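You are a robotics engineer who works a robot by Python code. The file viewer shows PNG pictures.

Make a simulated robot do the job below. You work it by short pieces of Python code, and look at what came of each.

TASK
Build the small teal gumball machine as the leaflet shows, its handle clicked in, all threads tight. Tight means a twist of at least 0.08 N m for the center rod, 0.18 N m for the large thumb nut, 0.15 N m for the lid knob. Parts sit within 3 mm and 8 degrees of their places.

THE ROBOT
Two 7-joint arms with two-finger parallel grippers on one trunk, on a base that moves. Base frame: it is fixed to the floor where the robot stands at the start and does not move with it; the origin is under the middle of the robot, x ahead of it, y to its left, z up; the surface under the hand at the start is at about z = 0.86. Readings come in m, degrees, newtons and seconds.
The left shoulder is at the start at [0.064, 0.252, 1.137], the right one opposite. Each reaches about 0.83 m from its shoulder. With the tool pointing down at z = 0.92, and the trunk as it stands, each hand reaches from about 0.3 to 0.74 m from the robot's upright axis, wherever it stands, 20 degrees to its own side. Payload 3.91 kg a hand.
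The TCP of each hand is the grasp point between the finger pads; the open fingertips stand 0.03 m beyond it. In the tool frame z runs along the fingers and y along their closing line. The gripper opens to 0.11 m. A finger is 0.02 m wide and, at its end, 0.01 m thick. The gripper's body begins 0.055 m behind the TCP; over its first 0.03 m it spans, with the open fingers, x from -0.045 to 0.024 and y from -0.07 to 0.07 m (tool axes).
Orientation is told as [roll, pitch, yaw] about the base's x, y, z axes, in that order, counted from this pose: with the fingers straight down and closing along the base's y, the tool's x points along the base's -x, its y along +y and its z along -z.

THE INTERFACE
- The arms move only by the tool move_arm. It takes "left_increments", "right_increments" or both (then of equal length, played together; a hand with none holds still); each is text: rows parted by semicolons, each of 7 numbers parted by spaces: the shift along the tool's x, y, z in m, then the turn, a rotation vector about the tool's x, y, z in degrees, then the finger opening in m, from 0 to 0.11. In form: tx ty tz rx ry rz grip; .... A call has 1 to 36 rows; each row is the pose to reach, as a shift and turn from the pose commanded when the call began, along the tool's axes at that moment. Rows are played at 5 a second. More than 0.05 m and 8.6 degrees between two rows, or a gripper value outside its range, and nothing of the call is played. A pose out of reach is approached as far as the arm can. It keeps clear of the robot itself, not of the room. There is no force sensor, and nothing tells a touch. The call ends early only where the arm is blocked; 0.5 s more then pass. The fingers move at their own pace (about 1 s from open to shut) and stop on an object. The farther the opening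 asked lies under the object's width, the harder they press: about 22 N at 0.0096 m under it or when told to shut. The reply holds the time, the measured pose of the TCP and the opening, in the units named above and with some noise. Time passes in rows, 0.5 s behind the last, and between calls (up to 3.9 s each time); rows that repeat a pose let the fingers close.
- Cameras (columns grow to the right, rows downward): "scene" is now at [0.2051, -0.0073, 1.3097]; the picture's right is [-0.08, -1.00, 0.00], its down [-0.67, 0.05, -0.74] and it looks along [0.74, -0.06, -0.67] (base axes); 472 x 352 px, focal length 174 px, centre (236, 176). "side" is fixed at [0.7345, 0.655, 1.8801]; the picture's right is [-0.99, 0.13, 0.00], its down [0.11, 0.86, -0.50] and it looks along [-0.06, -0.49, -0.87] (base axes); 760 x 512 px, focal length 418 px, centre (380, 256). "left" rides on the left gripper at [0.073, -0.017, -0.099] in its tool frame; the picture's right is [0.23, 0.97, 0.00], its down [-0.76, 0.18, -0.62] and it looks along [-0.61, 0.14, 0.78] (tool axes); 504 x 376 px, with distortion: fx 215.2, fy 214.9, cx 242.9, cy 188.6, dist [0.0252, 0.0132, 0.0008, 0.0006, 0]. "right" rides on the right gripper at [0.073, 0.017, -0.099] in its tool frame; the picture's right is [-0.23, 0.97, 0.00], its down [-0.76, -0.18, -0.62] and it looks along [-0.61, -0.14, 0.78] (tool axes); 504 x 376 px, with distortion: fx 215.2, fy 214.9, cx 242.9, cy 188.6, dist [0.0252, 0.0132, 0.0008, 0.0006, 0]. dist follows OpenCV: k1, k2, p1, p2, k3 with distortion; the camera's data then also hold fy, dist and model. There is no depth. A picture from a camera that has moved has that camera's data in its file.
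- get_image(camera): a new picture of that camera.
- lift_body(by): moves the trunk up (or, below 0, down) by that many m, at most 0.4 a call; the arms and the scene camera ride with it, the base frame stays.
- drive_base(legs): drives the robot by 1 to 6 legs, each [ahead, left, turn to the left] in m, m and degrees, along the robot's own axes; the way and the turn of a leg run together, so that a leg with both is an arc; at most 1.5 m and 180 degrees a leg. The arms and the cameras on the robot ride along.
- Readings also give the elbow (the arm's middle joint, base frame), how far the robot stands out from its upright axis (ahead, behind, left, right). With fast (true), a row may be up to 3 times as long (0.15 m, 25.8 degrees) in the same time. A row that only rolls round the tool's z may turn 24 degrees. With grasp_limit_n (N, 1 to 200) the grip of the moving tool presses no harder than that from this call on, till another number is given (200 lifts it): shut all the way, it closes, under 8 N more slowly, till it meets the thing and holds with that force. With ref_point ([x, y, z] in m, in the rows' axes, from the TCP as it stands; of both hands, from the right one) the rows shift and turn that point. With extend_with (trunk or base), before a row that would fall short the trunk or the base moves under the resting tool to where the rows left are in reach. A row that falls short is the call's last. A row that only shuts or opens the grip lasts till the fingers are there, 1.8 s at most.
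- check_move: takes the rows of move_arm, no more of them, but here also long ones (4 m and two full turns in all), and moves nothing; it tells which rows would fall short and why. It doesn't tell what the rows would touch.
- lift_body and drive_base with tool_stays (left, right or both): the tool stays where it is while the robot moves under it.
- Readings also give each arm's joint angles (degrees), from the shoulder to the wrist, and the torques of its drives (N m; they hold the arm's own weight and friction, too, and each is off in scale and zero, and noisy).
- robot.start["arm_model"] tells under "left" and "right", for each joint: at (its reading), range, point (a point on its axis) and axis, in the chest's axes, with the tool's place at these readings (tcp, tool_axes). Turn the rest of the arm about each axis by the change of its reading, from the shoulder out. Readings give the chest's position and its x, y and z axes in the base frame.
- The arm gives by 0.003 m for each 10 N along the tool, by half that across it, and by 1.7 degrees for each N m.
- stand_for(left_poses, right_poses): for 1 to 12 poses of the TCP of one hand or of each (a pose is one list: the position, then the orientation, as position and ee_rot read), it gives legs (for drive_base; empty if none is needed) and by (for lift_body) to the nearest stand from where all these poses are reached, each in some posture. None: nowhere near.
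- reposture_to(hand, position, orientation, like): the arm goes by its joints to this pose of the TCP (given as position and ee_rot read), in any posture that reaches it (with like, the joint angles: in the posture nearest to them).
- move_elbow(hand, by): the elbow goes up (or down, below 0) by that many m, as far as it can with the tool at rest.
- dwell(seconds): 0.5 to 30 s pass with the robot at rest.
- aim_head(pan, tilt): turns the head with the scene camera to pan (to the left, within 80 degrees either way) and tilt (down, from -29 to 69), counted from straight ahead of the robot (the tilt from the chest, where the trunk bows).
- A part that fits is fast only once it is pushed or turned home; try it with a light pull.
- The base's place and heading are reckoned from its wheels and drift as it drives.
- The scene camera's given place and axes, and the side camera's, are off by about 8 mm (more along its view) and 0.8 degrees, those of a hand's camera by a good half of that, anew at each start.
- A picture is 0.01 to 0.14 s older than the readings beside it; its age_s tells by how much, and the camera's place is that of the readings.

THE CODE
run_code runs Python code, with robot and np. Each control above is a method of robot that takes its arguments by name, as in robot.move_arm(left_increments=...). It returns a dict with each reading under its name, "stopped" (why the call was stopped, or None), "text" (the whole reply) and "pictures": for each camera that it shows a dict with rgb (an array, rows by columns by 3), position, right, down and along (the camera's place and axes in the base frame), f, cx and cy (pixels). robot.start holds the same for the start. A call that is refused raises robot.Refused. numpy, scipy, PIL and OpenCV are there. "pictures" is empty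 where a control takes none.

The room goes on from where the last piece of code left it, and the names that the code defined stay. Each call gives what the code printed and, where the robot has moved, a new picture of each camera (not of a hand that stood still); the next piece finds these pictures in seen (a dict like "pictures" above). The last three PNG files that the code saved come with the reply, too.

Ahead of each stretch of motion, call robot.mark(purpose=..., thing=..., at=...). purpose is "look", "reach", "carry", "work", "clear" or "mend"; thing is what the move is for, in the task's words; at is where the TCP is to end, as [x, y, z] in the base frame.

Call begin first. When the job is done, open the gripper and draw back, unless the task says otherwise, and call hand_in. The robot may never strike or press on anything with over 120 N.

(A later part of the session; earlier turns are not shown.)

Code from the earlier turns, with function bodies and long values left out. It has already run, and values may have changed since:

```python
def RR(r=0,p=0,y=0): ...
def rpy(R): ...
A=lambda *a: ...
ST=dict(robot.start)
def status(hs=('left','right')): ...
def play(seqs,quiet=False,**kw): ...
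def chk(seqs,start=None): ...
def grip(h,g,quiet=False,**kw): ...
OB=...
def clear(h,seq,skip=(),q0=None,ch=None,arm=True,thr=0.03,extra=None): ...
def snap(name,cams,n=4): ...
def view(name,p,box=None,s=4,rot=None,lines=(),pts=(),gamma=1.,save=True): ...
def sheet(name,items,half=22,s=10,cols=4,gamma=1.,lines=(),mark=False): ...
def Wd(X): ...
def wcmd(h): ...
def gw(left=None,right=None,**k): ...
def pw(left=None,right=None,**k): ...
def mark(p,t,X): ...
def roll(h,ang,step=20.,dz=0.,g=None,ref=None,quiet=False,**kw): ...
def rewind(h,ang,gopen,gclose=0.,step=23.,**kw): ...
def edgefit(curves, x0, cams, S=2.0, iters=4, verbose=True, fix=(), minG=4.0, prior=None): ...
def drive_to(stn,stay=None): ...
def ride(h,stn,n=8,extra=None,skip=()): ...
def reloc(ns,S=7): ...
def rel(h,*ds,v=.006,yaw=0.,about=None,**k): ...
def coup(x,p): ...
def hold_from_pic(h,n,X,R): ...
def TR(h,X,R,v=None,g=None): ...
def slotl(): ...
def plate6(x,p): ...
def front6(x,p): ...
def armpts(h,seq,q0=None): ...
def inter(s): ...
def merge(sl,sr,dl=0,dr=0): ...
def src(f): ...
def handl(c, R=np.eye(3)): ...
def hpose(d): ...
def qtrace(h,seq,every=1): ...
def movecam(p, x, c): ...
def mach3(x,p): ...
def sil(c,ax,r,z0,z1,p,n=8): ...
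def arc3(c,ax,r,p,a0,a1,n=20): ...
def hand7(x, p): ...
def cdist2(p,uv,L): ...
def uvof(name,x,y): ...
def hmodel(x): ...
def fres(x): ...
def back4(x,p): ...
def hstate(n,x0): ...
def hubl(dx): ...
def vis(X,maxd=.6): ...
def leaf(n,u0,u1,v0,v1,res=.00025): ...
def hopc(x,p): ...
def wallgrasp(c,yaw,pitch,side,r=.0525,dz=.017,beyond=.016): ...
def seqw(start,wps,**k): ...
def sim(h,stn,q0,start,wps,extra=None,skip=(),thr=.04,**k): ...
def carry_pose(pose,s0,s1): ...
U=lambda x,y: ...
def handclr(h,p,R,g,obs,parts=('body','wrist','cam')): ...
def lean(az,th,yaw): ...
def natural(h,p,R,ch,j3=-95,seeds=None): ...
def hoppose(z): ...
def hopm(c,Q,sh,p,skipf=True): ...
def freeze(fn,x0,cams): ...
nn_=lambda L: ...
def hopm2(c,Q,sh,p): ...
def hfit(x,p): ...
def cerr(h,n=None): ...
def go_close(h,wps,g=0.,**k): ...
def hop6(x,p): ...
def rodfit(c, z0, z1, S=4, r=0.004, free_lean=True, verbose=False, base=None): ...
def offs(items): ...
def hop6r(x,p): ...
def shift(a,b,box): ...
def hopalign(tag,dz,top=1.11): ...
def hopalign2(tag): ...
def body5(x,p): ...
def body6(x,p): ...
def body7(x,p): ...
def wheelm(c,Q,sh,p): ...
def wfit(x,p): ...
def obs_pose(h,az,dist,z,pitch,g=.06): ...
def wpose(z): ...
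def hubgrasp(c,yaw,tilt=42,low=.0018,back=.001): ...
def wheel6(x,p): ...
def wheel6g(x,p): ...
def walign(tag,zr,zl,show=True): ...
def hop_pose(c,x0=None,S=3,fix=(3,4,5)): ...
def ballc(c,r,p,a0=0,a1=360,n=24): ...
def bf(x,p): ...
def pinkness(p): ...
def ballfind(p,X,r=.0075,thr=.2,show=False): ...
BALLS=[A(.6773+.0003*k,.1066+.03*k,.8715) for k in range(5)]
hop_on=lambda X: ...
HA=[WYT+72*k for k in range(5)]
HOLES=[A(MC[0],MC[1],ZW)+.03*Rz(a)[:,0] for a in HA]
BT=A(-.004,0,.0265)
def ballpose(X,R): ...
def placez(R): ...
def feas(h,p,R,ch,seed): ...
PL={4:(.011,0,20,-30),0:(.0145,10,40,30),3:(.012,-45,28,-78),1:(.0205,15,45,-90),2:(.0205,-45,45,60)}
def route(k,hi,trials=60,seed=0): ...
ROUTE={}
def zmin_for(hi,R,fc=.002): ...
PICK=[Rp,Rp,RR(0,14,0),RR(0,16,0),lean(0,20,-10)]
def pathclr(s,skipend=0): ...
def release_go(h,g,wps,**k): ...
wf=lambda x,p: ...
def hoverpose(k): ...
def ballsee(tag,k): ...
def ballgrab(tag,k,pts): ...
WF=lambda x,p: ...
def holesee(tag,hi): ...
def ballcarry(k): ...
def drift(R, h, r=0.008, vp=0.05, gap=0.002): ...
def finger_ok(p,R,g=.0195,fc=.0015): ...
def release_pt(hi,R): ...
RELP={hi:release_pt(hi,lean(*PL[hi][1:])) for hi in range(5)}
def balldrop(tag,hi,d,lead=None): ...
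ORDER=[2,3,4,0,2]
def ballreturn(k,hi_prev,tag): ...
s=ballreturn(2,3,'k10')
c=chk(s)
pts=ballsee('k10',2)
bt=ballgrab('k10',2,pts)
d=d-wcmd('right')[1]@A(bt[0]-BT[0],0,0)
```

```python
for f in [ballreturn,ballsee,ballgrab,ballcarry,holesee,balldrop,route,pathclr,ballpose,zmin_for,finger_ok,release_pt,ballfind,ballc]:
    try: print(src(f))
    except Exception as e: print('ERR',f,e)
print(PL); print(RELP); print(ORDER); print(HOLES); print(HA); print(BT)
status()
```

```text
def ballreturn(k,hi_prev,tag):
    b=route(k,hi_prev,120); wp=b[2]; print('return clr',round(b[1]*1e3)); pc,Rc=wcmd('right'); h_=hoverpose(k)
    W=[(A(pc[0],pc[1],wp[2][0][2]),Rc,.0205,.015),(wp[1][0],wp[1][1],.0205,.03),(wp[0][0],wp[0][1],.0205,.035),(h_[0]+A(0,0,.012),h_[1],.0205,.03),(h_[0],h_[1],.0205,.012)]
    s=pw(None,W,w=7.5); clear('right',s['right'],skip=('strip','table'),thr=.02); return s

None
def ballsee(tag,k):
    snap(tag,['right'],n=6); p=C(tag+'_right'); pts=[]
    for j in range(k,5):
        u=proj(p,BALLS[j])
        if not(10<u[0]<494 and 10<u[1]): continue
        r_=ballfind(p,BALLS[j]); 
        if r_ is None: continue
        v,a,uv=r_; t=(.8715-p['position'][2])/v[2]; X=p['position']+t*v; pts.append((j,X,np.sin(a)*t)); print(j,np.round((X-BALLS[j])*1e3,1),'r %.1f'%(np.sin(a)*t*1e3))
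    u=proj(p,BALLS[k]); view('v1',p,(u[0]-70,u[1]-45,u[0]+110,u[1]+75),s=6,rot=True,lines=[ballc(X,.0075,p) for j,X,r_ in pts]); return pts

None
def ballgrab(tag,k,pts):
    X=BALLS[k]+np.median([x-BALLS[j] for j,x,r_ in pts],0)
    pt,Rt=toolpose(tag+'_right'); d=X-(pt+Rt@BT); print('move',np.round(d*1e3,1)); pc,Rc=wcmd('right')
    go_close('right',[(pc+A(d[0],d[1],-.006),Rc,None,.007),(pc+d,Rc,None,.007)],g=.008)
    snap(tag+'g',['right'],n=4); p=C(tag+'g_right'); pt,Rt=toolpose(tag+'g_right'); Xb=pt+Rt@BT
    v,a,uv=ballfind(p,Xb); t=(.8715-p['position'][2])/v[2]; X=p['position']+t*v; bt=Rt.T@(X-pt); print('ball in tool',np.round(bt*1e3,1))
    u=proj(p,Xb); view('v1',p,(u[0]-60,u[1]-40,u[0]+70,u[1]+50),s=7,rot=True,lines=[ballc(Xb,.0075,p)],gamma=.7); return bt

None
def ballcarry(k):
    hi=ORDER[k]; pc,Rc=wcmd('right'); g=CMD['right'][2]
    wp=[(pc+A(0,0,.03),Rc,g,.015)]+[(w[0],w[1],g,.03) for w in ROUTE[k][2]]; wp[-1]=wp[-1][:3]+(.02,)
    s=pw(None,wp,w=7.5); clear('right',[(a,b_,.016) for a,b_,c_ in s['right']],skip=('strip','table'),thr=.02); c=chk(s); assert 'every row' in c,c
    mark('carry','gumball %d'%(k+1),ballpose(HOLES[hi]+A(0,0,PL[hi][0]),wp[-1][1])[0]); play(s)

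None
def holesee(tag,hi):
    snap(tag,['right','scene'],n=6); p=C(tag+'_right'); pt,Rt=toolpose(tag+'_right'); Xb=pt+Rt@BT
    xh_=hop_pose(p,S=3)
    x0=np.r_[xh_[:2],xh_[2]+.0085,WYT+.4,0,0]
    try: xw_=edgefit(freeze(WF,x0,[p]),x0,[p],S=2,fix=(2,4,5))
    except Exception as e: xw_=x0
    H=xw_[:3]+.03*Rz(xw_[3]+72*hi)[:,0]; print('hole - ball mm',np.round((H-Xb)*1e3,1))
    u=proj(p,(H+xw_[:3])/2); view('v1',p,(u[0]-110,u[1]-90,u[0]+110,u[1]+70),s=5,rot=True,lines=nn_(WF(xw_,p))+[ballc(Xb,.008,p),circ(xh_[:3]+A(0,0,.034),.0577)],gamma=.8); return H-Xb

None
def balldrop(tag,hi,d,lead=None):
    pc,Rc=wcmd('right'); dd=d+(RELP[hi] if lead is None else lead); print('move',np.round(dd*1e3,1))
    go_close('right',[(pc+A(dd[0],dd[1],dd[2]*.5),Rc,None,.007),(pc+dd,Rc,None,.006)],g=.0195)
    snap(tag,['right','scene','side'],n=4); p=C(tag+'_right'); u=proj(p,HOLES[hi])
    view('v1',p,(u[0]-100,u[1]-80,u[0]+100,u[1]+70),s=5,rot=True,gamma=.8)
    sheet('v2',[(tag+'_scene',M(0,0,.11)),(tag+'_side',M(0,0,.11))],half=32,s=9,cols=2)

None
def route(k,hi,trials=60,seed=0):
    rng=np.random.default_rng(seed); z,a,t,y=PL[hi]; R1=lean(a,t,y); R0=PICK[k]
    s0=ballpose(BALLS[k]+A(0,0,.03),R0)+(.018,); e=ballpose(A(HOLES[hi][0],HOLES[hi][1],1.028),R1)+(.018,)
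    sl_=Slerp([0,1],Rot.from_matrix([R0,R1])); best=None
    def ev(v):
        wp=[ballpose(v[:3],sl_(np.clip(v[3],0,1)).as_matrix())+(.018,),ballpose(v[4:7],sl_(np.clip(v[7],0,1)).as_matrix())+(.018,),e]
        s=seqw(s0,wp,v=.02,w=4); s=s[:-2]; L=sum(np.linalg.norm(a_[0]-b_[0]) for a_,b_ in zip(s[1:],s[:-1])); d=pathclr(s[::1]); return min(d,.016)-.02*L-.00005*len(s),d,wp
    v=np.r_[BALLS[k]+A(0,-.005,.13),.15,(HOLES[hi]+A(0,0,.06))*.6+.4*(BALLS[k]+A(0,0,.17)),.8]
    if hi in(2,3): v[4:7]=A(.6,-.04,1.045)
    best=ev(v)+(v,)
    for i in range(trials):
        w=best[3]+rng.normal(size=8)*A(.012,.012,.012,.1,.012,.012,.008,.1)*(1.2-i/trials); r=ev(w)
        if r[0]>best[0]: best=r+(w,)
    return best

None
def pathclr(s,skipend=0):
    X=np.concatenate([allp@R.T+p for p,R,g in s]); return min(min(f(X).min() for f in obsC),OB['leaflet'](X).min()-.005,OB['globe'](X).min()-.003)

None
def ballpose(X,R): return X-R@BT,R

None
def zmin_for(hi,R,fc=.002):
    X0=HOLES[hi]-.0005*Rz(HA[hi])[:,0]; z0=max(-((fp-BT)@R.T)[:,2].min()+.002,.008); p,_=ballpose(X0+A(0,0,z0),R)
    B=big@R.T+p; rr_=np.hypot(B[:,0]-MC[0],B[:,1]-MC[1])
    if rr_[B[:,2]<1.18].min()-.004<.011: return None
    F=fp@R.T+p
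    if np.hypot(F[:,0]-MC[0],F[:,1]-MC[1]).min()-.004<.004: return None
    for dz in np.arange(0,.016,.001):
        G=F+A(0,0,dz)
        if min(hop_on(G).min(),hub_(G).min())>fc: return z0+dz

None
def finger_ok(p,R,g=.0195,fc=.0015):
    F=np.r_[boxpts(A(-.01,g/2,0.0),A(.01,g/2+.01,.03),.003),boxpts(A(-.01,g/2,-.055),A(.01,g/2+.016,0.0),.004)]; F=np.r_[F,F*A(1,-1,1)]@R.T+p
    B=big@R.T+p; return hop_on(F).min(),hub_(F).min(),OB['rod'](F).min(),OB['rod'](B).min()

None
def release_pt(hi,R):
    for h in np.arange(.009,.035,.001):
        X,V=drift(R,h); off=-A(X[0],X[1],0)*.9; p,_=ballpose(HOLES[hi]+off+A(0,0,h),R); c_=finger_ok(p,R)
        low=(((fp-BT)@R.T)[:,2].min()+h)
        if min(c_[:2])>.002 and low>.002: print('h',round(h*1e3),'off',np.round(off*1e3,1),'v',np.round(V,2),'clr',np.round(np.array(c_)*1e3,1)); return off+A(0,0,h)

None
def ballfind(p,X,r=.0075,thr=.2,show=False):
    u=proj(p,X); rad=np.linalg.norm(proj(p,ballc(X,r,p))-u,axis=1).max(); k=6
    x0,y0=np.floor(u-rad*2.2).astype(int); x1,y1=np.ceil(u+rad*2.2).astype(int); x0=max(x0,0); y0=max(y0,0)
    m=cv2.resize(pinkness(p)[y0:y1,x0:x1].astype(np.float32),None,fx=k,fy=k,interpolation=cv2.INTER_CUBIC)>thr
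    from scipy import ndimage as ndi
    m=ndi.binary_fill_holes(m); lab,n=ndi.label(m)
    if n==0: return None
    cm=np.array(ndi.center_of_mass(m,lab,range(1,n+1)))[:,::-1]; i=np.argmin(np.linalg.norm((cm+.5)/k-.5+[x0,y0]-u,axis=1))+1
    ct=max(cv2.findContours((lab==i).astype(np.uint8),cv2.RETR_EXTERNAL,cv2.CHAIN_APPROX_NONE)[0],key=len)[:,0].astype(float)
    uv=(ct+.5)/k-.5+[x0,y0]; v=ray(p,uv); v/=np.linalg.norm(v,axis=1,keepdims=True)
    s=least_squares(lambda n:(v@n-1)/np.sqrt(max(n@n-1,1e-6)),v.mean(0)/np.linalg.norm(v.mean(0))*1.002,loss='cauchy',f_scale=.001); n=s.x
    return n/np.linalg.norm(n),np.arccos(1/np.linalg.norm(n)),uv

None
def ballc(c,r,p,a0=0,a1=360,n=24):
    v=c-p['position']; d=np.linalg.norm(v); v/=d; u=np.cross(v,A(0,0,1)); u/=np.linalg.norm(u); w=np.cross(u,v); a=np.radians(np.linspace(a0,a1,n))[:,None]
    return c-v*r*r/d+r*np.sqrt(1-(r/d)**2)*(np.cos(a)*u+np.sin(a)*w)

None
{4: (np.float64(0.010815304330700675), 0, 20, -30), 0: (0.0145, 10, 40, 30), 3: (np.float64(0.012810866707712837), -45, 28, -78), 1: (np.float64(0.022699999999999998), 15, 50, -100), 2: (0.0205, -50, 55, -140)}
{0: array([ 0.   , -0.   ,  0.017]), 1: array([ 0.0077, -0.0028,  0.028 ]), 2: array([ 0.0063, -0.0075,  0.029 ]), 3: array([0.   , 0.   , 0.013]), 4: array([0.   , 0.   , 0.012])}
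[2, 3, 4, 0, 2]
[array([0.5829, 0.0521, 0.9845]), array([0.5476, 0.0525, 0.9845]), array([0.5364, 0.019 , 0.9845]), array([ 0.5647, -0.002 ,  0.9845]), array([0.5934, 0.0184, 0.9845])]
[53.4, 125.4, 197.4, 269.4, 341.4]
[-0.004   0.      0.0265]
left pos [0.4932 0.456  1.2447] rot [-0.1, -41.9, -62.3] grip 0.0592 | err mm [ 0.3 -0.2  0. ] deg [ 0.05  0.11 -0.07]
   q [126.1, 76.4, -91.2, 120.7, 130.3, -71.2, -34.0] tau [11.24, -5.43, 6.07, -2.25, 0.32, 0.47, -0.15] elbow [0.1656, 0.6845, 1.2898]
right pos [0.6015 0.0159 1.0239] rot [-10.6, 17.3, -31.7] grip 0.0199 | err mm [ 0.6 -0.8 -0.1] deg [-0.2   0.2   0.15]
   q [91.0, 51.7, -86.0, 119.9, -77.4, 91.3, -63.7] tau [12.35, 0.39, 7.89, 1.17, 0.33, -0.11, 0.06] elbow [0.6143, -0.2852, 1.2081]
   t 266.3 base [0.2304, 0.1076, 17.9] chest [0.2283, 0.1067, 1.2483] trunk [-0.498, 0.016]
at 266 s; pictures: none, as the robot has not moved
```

```python
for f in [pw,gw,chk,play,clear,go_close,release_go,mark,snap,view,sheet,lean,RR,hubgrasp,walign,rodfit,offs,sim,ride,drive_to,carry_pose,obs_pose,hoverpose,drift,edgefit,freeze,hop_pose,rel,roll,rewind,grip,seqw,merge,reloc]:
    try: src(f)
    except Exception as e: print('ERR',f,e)
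print(OB.keys()); print(BALLS); print([np.round(rpy(r),1) for r in PICK] if isinstance(PICK,list) else PICK)
```

```text
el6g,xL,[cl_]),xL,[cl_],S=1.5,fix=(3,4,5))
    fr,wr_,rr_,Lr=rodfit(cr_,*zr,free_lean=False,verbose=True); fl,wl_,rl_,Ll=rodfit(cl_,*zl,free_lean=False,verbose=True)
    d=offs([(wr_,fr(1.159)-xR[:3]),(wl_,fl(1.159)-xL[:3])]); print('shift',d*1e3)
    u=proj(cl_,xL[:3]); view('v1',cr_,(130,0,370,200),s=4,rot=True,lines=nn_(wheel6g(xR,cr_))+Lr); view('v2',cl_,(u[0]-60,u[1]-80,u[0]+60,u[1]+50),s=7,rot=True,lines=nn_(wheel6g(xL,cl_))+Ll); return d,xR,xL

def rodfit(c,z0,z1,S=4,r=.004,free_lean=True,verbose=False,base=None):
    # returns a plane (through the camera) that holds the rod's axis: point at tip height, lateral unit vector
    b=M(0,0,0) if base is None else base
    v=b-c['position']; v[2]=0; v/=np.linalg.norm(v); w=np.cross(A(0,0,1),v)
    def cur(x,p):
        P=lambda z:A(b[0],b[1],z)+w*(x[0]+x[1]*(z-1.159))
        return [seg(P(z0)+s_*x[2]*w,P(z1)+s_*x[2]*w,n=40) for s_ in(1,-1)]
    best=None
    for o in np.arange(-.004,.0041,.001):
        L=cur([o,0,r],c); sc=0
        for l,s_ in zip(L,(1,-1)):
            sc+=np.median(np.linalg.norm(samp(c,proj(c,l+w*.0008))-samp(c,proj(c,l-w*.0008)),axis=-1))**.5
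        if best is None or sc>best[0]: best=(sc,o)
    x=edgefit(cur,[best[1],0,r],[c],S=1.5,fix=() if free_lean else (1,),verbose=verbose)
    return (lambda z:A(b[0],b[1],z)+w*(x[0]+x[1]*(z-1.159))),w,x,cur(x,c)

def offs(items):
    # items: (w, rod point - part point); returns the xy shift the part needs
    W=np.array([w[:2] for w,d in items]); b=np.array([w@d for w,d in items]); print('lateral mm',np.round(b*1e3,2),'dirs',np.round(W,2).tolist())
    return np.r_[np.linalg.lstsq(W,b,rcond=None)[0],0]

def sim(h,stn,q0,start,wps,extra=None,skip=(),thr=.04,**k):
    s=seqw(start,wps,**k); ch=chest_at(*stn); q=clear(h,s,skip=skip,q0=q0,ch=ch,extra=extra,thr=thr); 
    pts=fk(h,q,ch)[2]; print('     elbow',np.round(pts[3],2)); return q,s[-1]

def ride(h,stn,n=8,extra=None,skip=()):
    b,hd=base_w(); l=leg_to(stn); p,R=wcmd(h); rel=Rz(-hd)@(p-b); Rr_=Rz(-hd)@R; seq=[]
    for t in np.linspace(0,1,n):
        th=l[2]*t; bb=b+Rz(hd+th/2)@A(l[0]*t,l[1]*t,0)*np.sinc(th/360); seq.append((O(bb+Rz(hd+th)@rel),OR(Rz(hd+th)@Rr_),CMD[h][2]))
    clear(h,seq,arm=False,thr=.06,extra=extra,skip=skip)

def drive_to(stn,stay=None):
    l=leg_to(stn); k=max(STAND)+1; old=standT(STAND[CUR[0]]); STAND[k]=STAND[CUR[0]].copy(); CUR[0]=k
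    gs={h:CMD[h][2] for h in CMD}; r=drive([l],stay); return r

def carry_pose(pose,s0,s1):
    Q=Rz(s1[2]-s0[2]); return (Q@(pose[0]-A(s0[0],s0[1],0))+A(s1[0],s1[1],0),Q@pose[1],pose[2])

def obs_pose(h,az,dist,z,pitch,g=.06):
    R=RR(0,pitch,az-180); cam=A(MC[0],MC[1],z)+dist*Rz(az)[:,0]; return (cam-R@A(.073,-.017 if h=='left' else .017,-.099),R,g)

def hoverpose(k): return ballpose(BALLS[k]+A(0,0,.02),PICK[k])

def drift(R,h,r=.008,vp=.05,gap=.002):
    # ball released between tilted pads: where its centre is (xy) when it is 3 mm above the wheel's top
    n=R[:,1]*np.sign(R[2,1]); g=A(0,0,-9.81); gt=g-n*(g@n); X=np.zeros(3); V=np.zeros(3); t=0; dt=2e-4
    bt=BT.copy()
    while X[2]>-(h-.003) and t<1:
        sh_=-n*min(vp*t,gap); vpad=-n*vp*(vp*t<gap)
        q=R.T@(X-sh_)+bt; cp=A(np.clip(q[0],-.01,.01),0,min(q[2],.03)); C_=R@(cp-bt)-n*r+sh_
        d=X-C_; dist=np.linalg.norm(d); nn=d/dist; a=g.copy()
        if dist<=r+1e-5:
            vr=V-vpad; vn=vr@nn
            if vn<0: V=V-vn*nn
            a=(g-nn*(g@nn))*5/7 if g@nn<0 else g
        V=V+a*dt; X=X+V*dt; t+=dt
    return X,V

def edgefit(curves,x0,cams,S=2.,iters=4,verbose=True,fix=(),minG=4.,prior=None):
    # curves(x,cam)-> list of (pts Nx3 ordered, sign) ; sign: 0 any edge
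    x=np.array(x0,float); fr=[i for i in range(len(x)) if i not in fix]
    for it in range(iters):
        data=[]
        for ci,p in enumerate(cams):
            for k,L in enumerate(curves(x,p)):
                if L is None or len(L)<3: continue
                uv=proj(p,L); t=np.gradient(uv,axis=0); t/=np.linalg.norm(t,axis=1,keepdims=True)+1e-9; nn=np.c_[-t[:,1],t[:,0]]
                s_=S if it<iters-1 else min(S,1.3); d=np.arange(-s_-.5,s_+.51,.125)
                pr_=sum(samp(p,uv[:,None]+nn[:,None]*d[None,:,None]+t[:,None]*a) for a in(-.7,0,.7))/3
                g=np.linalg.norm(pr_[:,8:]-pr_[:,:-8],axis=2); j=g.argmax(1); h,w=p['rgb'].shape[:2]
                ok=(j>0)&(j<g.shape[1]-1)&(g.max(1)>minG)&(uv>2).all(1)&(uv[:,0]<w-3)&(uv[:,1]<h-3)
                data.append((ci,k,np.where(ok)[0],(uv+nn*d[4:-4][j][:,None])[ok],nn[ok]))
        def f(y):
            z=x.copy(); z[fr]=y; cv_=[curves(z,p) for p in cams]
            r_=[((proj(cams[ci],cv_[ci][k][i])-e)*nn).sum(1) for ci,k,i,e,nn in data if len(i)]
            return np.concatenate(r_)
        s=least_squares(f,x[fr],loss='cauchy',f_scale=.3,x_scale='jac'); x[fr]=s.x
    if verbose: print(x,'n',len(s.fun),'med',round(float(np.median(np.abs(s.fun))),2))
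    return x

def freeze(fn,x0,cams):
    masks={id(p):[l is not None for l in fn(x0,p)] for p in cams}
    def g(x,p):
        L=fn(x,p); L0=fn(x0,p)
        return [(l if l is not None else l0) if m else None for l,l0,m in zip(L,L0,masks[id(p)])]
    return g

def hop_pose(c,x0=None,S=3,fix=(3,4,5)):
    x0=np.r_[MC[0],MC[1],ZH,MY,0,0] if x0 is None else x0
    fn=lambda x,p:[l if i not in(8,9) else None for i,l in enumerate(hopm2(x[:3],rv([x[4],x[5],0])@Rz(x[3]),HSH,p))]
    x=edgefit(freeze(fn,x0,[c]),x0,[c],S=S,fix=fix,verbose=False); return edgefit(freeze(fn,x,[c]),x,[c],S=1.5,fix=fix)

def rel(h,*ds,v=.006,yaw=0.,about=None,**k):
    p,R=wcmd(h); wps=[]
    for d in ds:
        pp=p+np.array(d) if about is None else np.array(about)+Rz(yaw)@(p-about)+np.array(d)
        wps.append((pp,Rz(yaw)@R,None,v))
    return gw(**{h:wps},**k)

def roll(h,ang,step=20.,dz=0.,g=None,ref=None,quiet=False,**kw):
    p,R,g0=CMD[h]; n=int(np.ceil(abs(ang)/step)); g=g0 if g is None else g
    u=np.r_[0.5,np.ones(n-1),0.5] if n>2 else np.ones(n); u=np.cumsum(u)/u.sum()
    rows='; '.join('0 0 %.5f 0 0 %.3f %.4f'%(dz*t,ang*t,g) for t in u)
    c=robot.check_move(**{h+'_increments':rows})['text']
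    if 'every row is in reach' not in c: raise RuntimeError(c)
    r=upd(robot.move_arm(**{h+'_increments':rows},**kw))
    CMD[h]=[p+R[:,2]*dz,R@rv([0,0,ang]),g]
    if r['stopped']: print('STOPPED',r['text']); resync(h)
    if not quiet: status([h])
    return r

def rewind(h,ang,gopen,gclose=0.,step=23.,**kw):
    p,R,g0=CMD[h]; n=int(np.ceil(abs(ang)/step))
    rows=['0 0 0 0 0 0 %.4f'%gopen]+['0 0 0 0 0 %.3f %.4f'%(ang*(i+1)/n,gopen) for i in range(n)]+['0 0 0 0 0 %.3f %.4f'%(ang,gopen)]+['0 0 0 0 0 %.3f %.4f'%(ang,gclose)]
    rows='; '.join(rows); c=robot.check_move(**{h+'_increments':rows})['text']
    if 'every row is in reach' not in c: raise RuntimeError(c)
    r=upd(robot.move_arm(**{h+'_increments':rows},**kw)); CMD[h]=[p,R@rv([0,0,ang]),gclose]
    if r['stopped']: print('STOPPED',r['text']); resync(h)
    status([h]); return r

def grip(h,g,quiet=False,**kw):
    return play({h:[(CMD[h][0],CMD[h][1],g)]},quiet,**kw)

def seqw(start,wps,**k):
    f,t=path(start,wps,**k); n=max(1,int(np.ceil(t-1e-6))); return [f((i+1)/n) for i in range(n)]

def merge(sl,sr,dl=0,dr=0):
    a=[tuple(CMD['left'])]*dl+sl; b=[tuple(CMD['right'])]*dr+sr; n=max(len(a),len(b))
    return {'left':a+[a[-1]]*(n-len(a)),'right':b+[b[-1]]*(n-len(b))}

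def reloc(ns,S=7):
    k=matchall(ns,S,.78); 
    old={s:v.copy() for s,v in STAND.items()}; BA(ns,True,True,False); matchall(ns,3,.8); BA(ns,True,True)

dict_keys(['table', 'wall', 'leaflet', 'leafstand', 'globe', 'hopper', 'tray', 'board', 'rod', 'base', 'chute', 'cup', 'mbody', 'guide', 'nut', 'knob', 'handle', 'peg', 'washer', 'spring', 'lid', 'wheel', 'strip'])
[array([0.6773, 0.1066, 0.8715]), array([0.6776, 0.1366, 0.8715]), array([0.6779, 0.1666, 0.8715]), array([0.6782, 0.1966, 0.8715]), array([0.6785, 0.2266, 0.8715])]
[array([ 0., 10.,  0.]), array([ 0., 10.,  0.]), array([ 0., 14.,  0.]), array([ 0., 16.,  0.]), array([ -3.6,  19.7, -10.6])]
at 266 s; pictures: none, as the robot has not moved
```

```python
s=ballreturn(3,4,'r3'); c=chk(s); print(c[:200]); assert 'every row' in c
mark('reach','gumball 4',hoverpose(3)[0]); play(s)
pts=ballsee('b3',3)
```

```text
return clr 16
right 14 rows; near: {'finger-hopper': (3, 0), 'finger-wheel': (9, 0), 'finger-rod': (12, 0), 'cam-rod': (18, 0)} q [  85.   18.  -90.   77.  -89.   85. -104.]
every row is in reach
right pos [0.6837 0.1912 0.9167] rot [0.0, 16.0, 0.0] grip 0.0199 | err mm [ 0.2 -1.  -1.4] deg [0.  0.  0.2]
   q [84.4, 17.6, -89.7, 76.6, -88.8, 85.3, -103.7] tau [17.49, -0.83, 7.82, 2.25, 0.16, -0.17, 0.01] elbow [0.6426, -0.0998, 1.1512]
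   t 269.6 base [0.2304, 0.1076, 17.9] chest [0.2284, 0.1068, 1.2481] trunk [-0.498, 0.016]
3 [-0.  -0.2  0. ] r 8.2
4 [-0.3 -0.2  0. ] r 8.0
at 270 s; pictures: scene, right, side, v1.png
```

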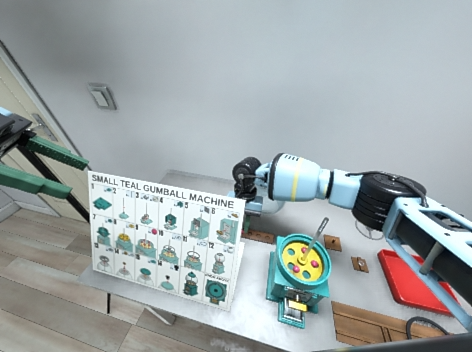

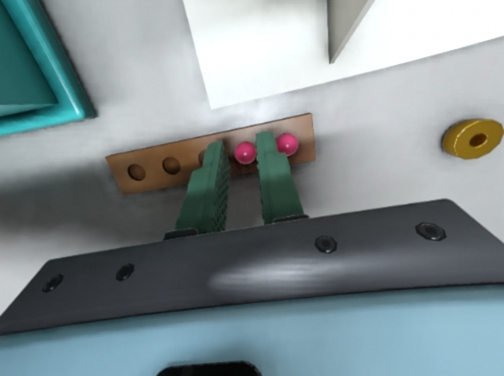

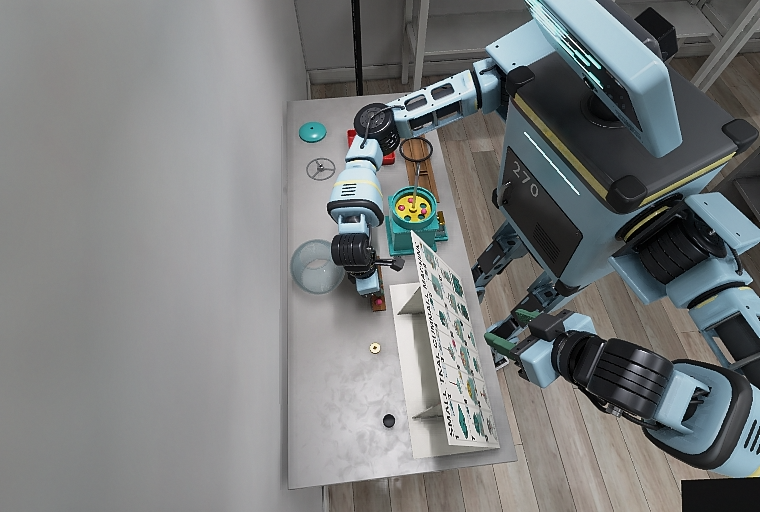

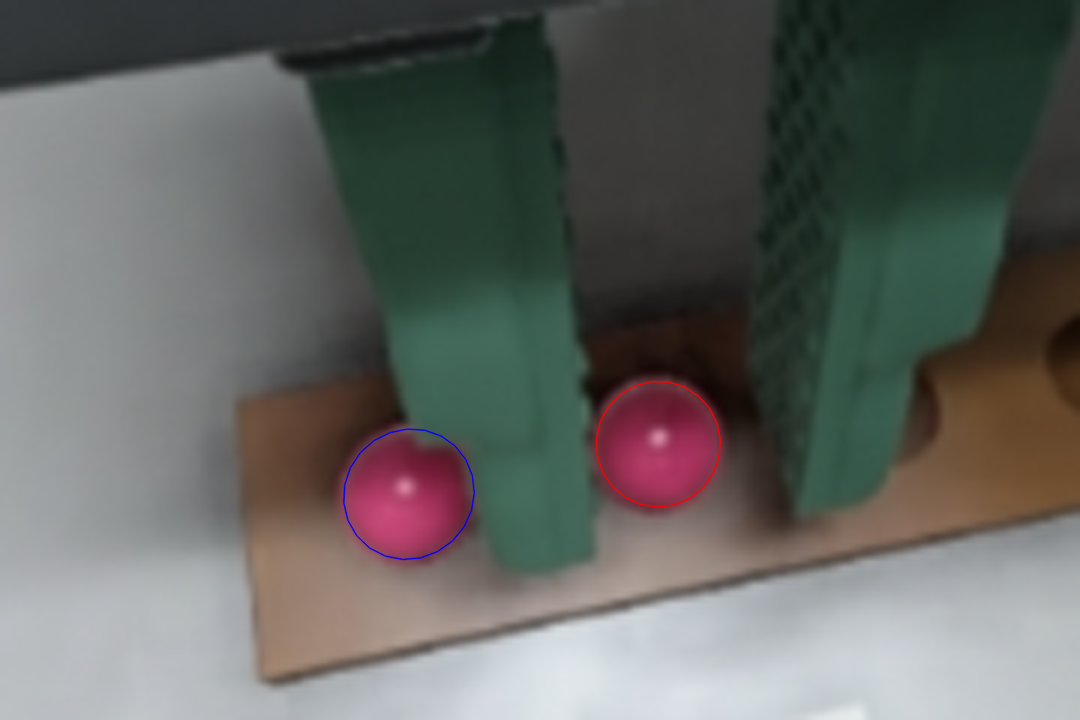

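```python
bt=ballgrab('b3',3,pts)
ROUTE[3]=route(3,0,200); print('route clr',ROUTE[3][1]); print([(np.round(w[0],3),np.round(rpy(w[1]),0)) for w in ROUTE[3][2]])
```

```text
move [  1.2  -0.3 -18.3]
right pos [0.6851 0.1919 0.8977] rot [0.0, 16.0, 0.0] grip 0.0144 | err mm [ 0.5 -0.  -2.1] deg [0.  0.  0.2]
   q [83.0, 16.8, -90.3, 74.5, -89.7, 84.0, -105.0] tau [16.67, -1.38, 7.12, 2.11, 0.15, -0.25, 0.07] elbow [0.6379, -0.0954, 1.141]
   t 271.4 base [0.2304, 0.1076, 17.9] chest [0.2282, 0.1066, 1.2481] trunk [-0.498, 0.016]
ball in tool [-4.1 -0.2 27.1]
route clr 0.016706999053987488
[(array([0.681, 0.161, 0.969]), array([ 3., 24., 10.])), (array([0.622, 0.085, 1.066]), array([16., 37., 35.])), (array([0.597, 0.053, 1.051]), array([16., 37., 35.]))]
at 271 s; pictures: scene, right, side, v1.png
```

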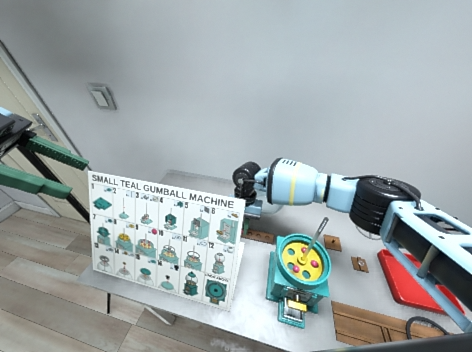

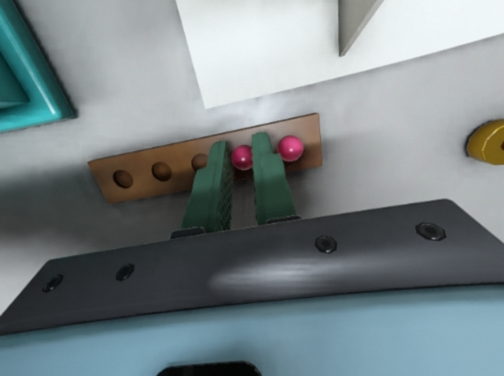

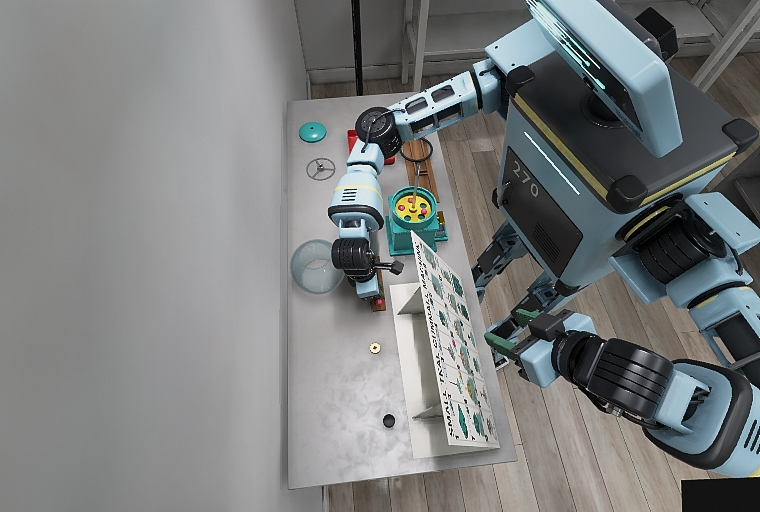

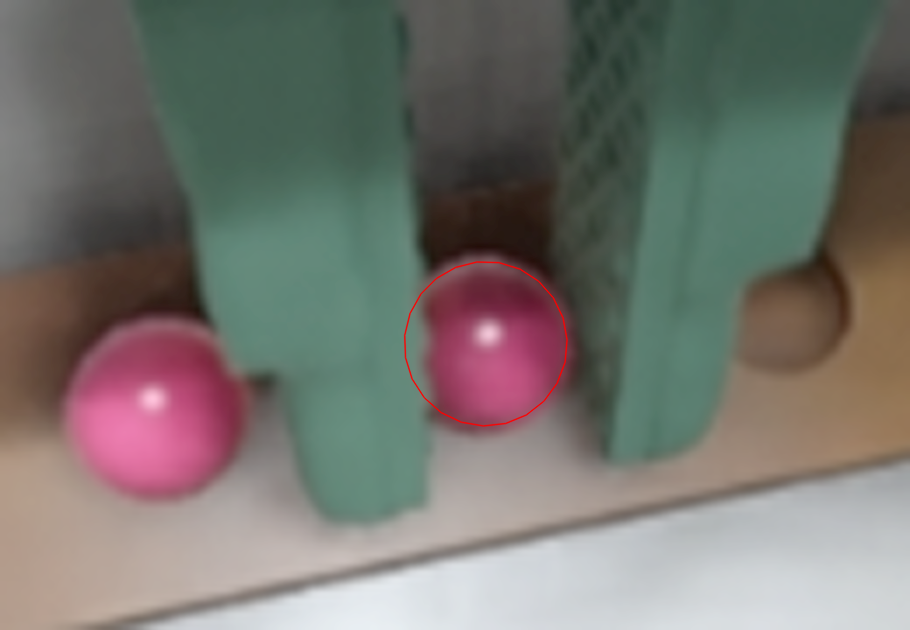

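```python
ballcarry(3)
d=holesee('h3',0)
```

```text
right 13 rows; near: {'finger-rod': (9, 12), 'finger-hopper': (17, 9), 'cam-rod': (19, 12)} q [  87.   40.  -79.  104.  -61.  105. -123.]
right pos [0.5976 0.0487 1.0493] rot [16.0, 37.3, 35.1] grip 0.0145 | err mm [-0.8 -0.4 -1.4] deg [-0.09  0.11 -0.11]
   q [90.2, 40.6, -84.3, 103.7, -59.8, 102.7, -124.4] tau [14.59, 0.22, 8.35, 0.95, 0.61, 0.1, 0.0] elbow [0.6364, -0.2282, 1.1975]
   t 274.4 base [0.2304, 0.1076, 17.9] chest [0.2283, 0.1068, 1.2482] trunk [-0.498, 0.016]
[ 0.5656  0.0258  0.9753 -0.6     0.      0.    ] n 101 med 0.08
[ 0.5661  0.0253  0.9838 53.2236  0.      0.    ] n 95 med 0.37
hole - ball mm [  2.1  -0.2 -42.3]
at 274 s; pictures: scene, right, side, v1.png
```

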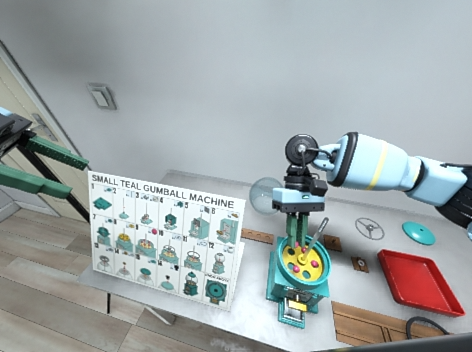

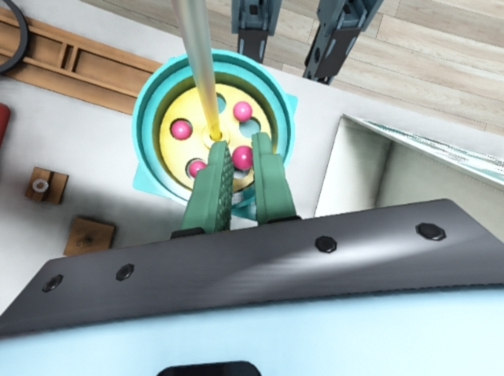

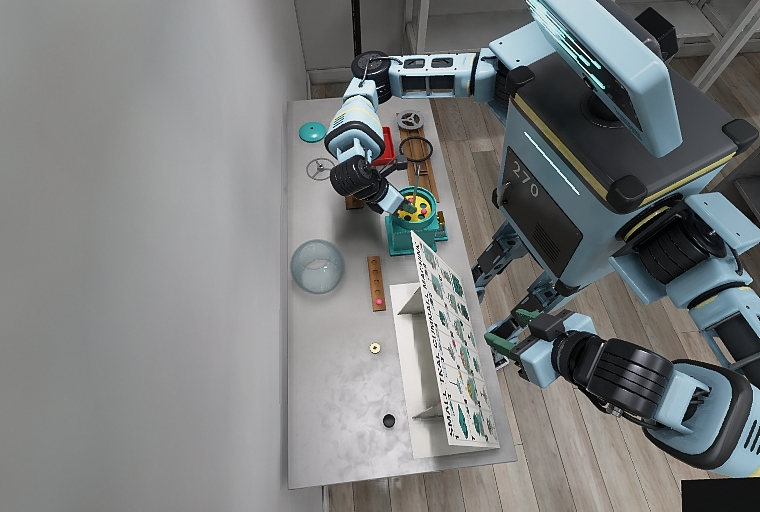

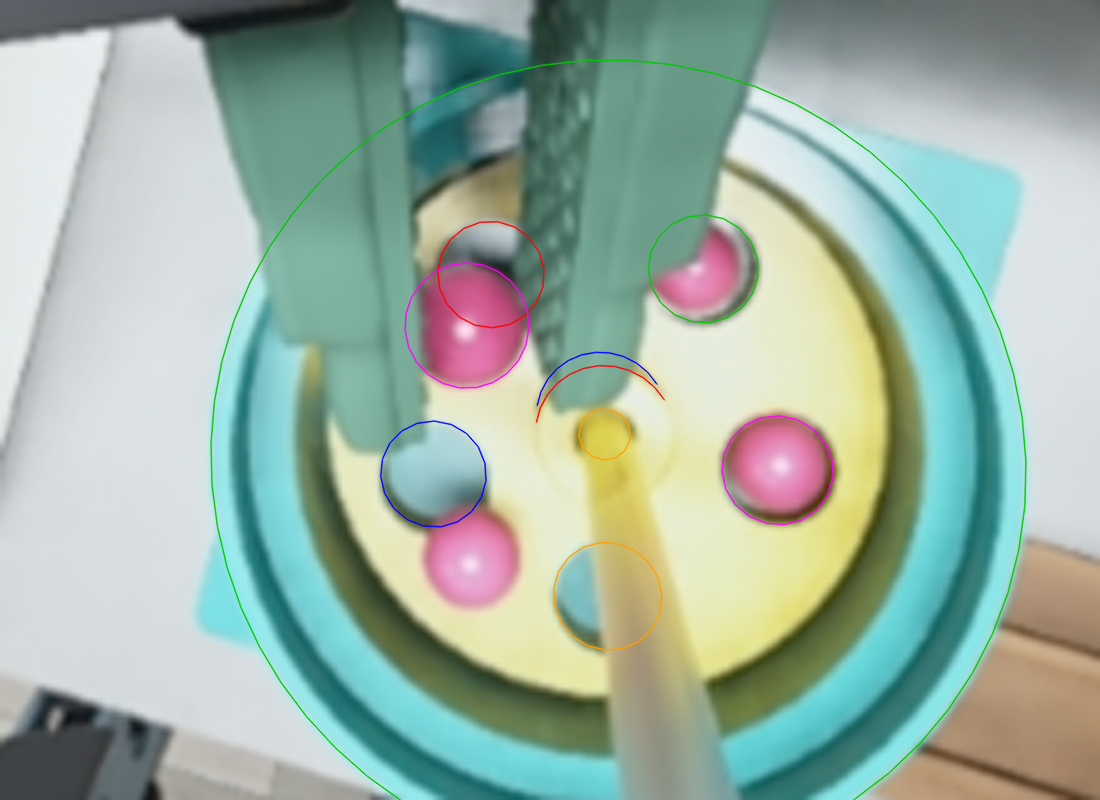

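```python
d2=d-wcmd('right')[1]@A(bt[0]-BT[0],0,0)
print(wcmd('right')[1][:,1])
balldrop('d3',0,d2)
```

```text
[-0.4212  0.8799  0.2198]
move [  2.1  -0.3 -25.2]
right pos [0.6003 0.0491 1.024 ] rot [16.0, 37.3, 35.1] grip 0.0193 | err mm [-0.1  0.3 -1.5] deg [-0.09  0.11 -0.11]
   q [87.7, 40.2, -85.2, 102.3, -62.7, 101.5, -126.5] tau [15.02, 0.63, 8.15, 1.77, 0.55, 0.03, 0.03] elbow [0.6399, -0.228, 1.1835]
   t 276.3 base [0.2304, 0.1076, 17.9] chest [0.2283, 0.1067, 1.2482] trunk [-0.498, 0.016]
at 276 s; pictures: scene, right, side, v1.png, v2.png
```

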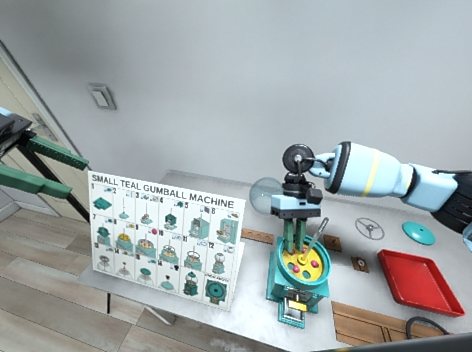

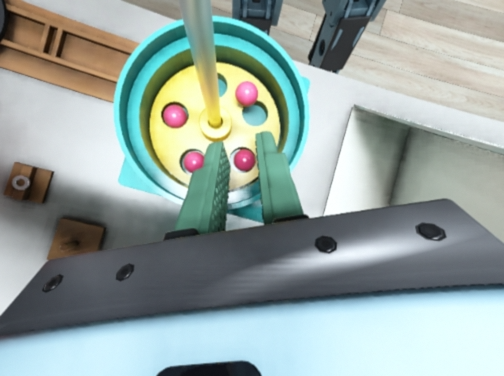

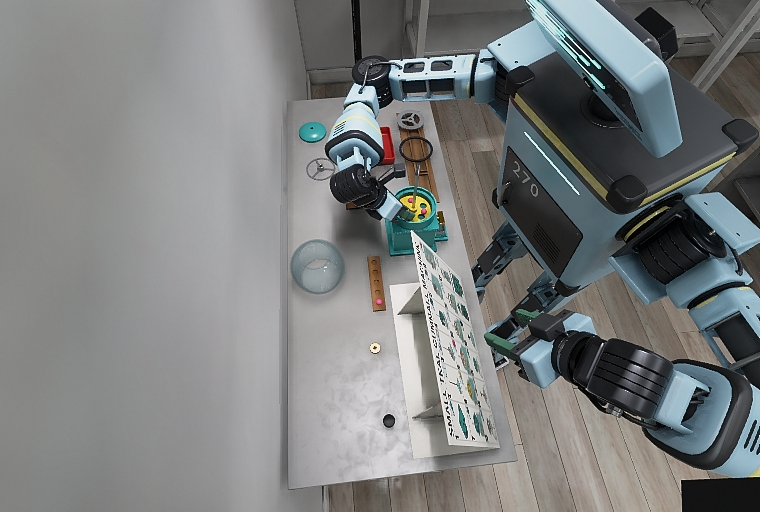

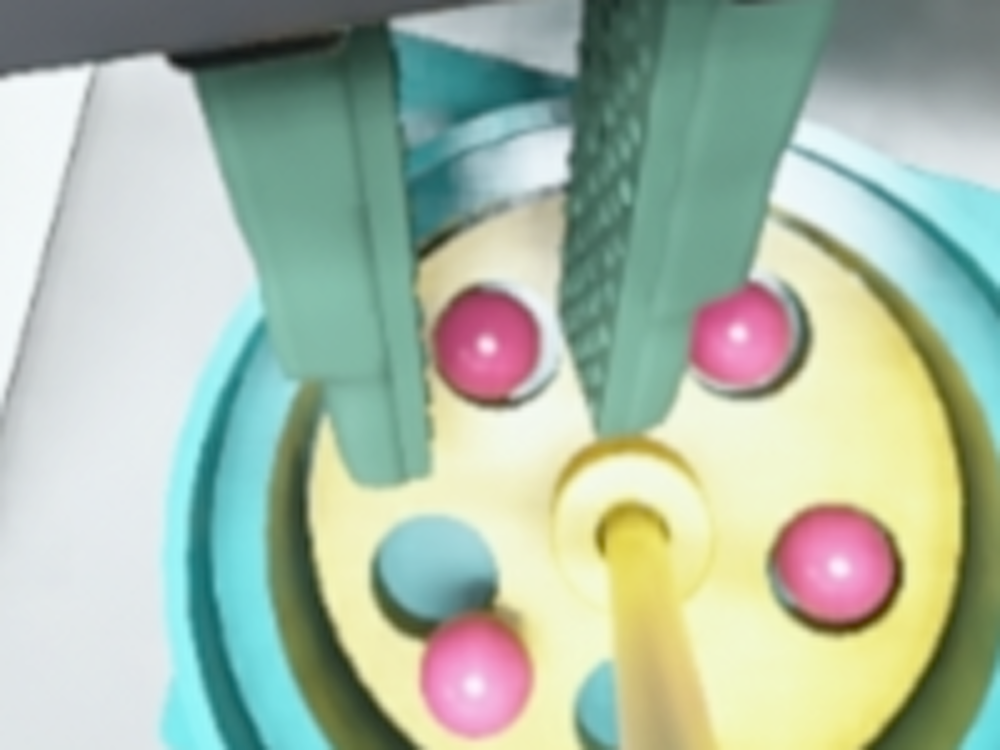

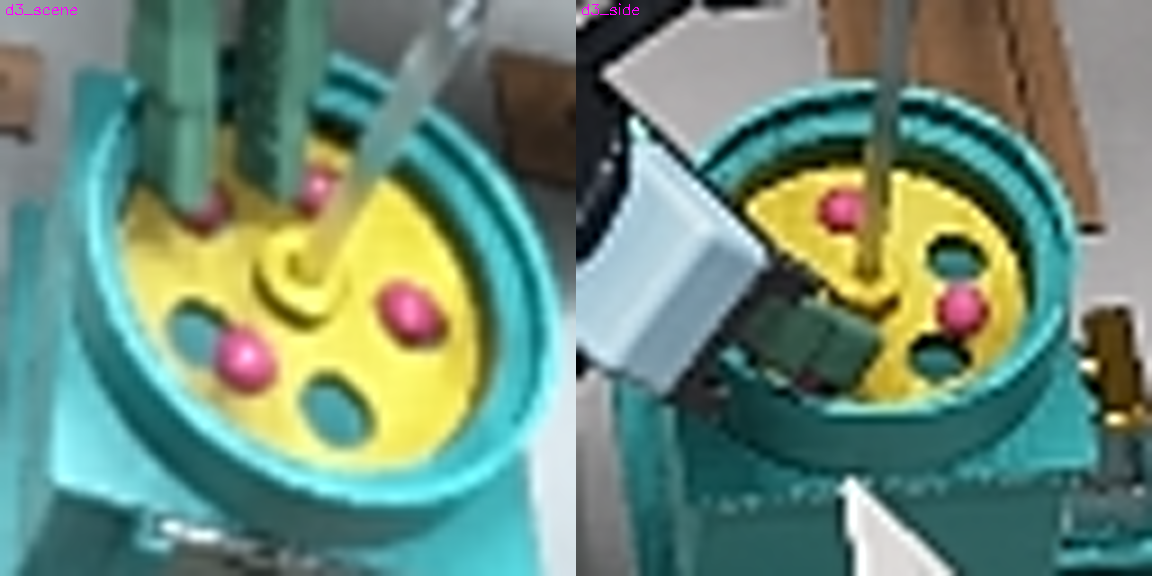

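```python
s=ballreturn(4,0,'r4'); c=chk(s); print(c[:200]); assert 'every row' in c
mark('reach','gumball 5',hoverpose(4)[0]); play(s)
pts=ballsee('b4',4)
```

```text
return clr 18
right 13 rows; near: {'finger-hopper': (5, 0), 'finger-rod': (11, 0), 'finger-wheel': (12, 0), 'cam-rod': (14, 0)} q [ 87.  11. -94.  66. -80.  84. -98.]
every row is in reach
right pos [0.6868 0.224  0.9171] rot [-3.5, 20.0, -10.7] grip 0.0193 | err mm [ 1.   1.1 -0.6] deg [0.17 0.29 0.09]
   q [86.8, 10.7, -93.5, 65.3, -80.9, 84.5, -98.7] tau [17.7, -1.69, 7.4, 1.28, 0.24, -0.09, -0.01] elbow [0.6422, -0.058, 1.1592]
   t 279.3 base [0.2304, 0.1076, 17.9] chest [0.2283, 0.1067, 1.2482] trunk [-0.498, 0.016]
4 [ 1.  -0.8  0. ] r 8.3
at 279 s; pictures: scene, right, side, v1.png
```

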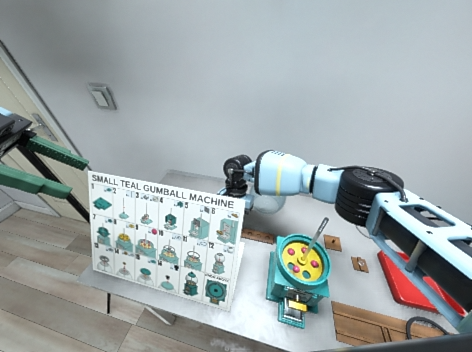

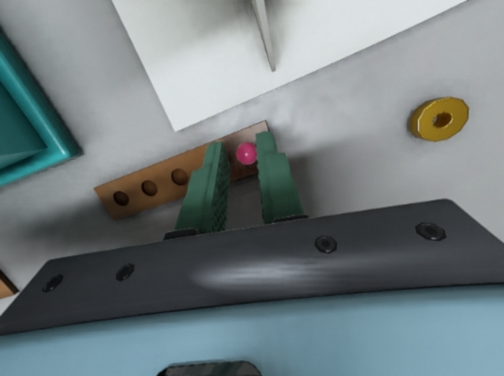

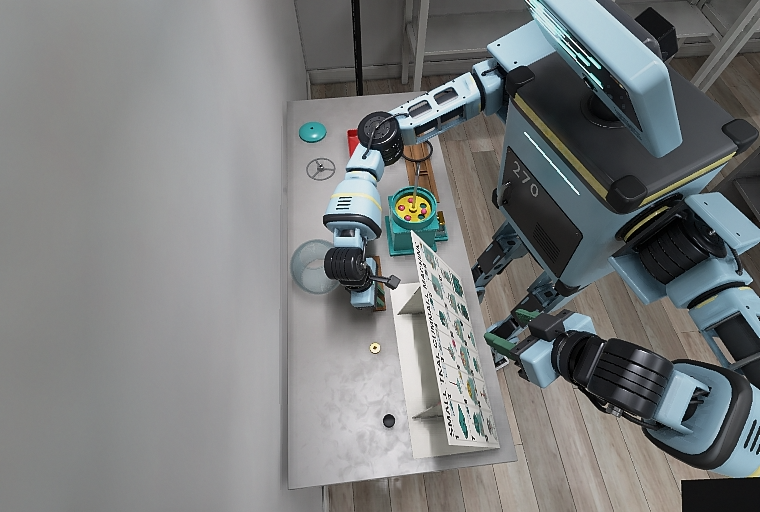

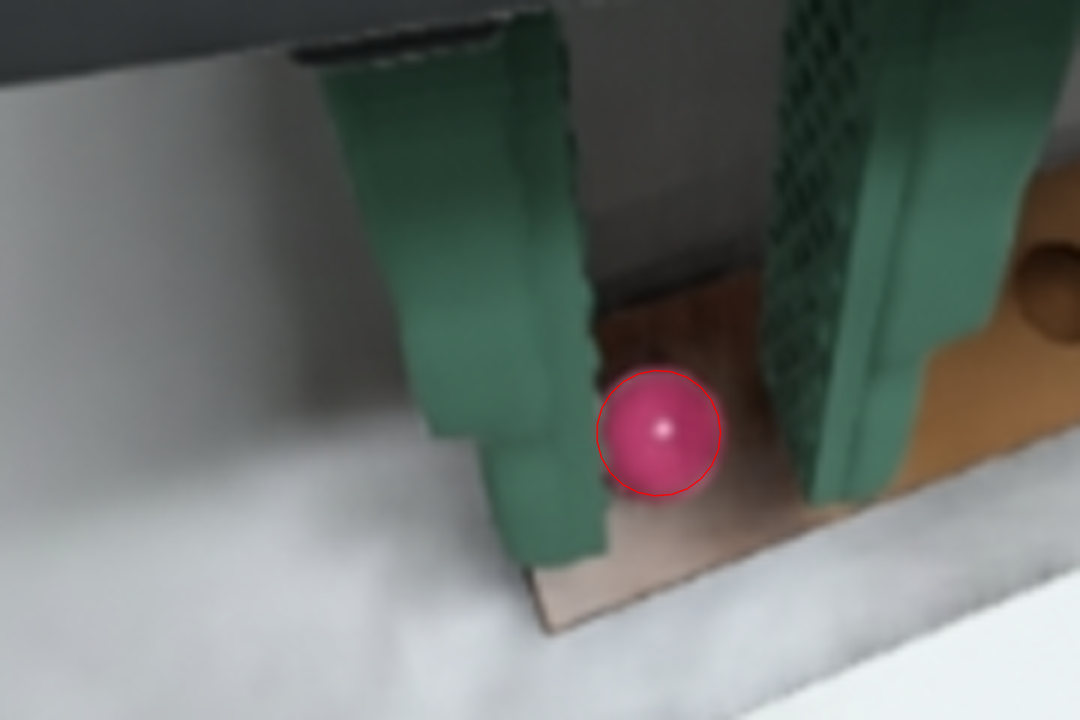

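```python
bt4=ballgrab('b4',4,pts)
```

```text
move [  1.   -0.2 -18.6]
right pos [0.6867 0.2224 0.9002] rot [-3.4, 19.8, -10.6] grip 0.0146 | err mm [-0.  -0.2  1.1] deg [0.22 0.08 0.15]
   q [85.4, 10.0, -94.1, 63.4, -81.8, 83.3, -100.0] tau [15.28, -1.21, 5.62, 1.31, 0.15, 0.24, 0.06] elbow [0.6396, -0.0567, 1.1529]
   t 281.4 base [0.2304, 0.1076, 17.9] chest [0.2283, 0.1068, 1.2482] trunk [-0.498, 0.016]
ball in tool [-4.5 -0.6 28.9]
at 281 s; pictures: scene, right, side, v1.png
```

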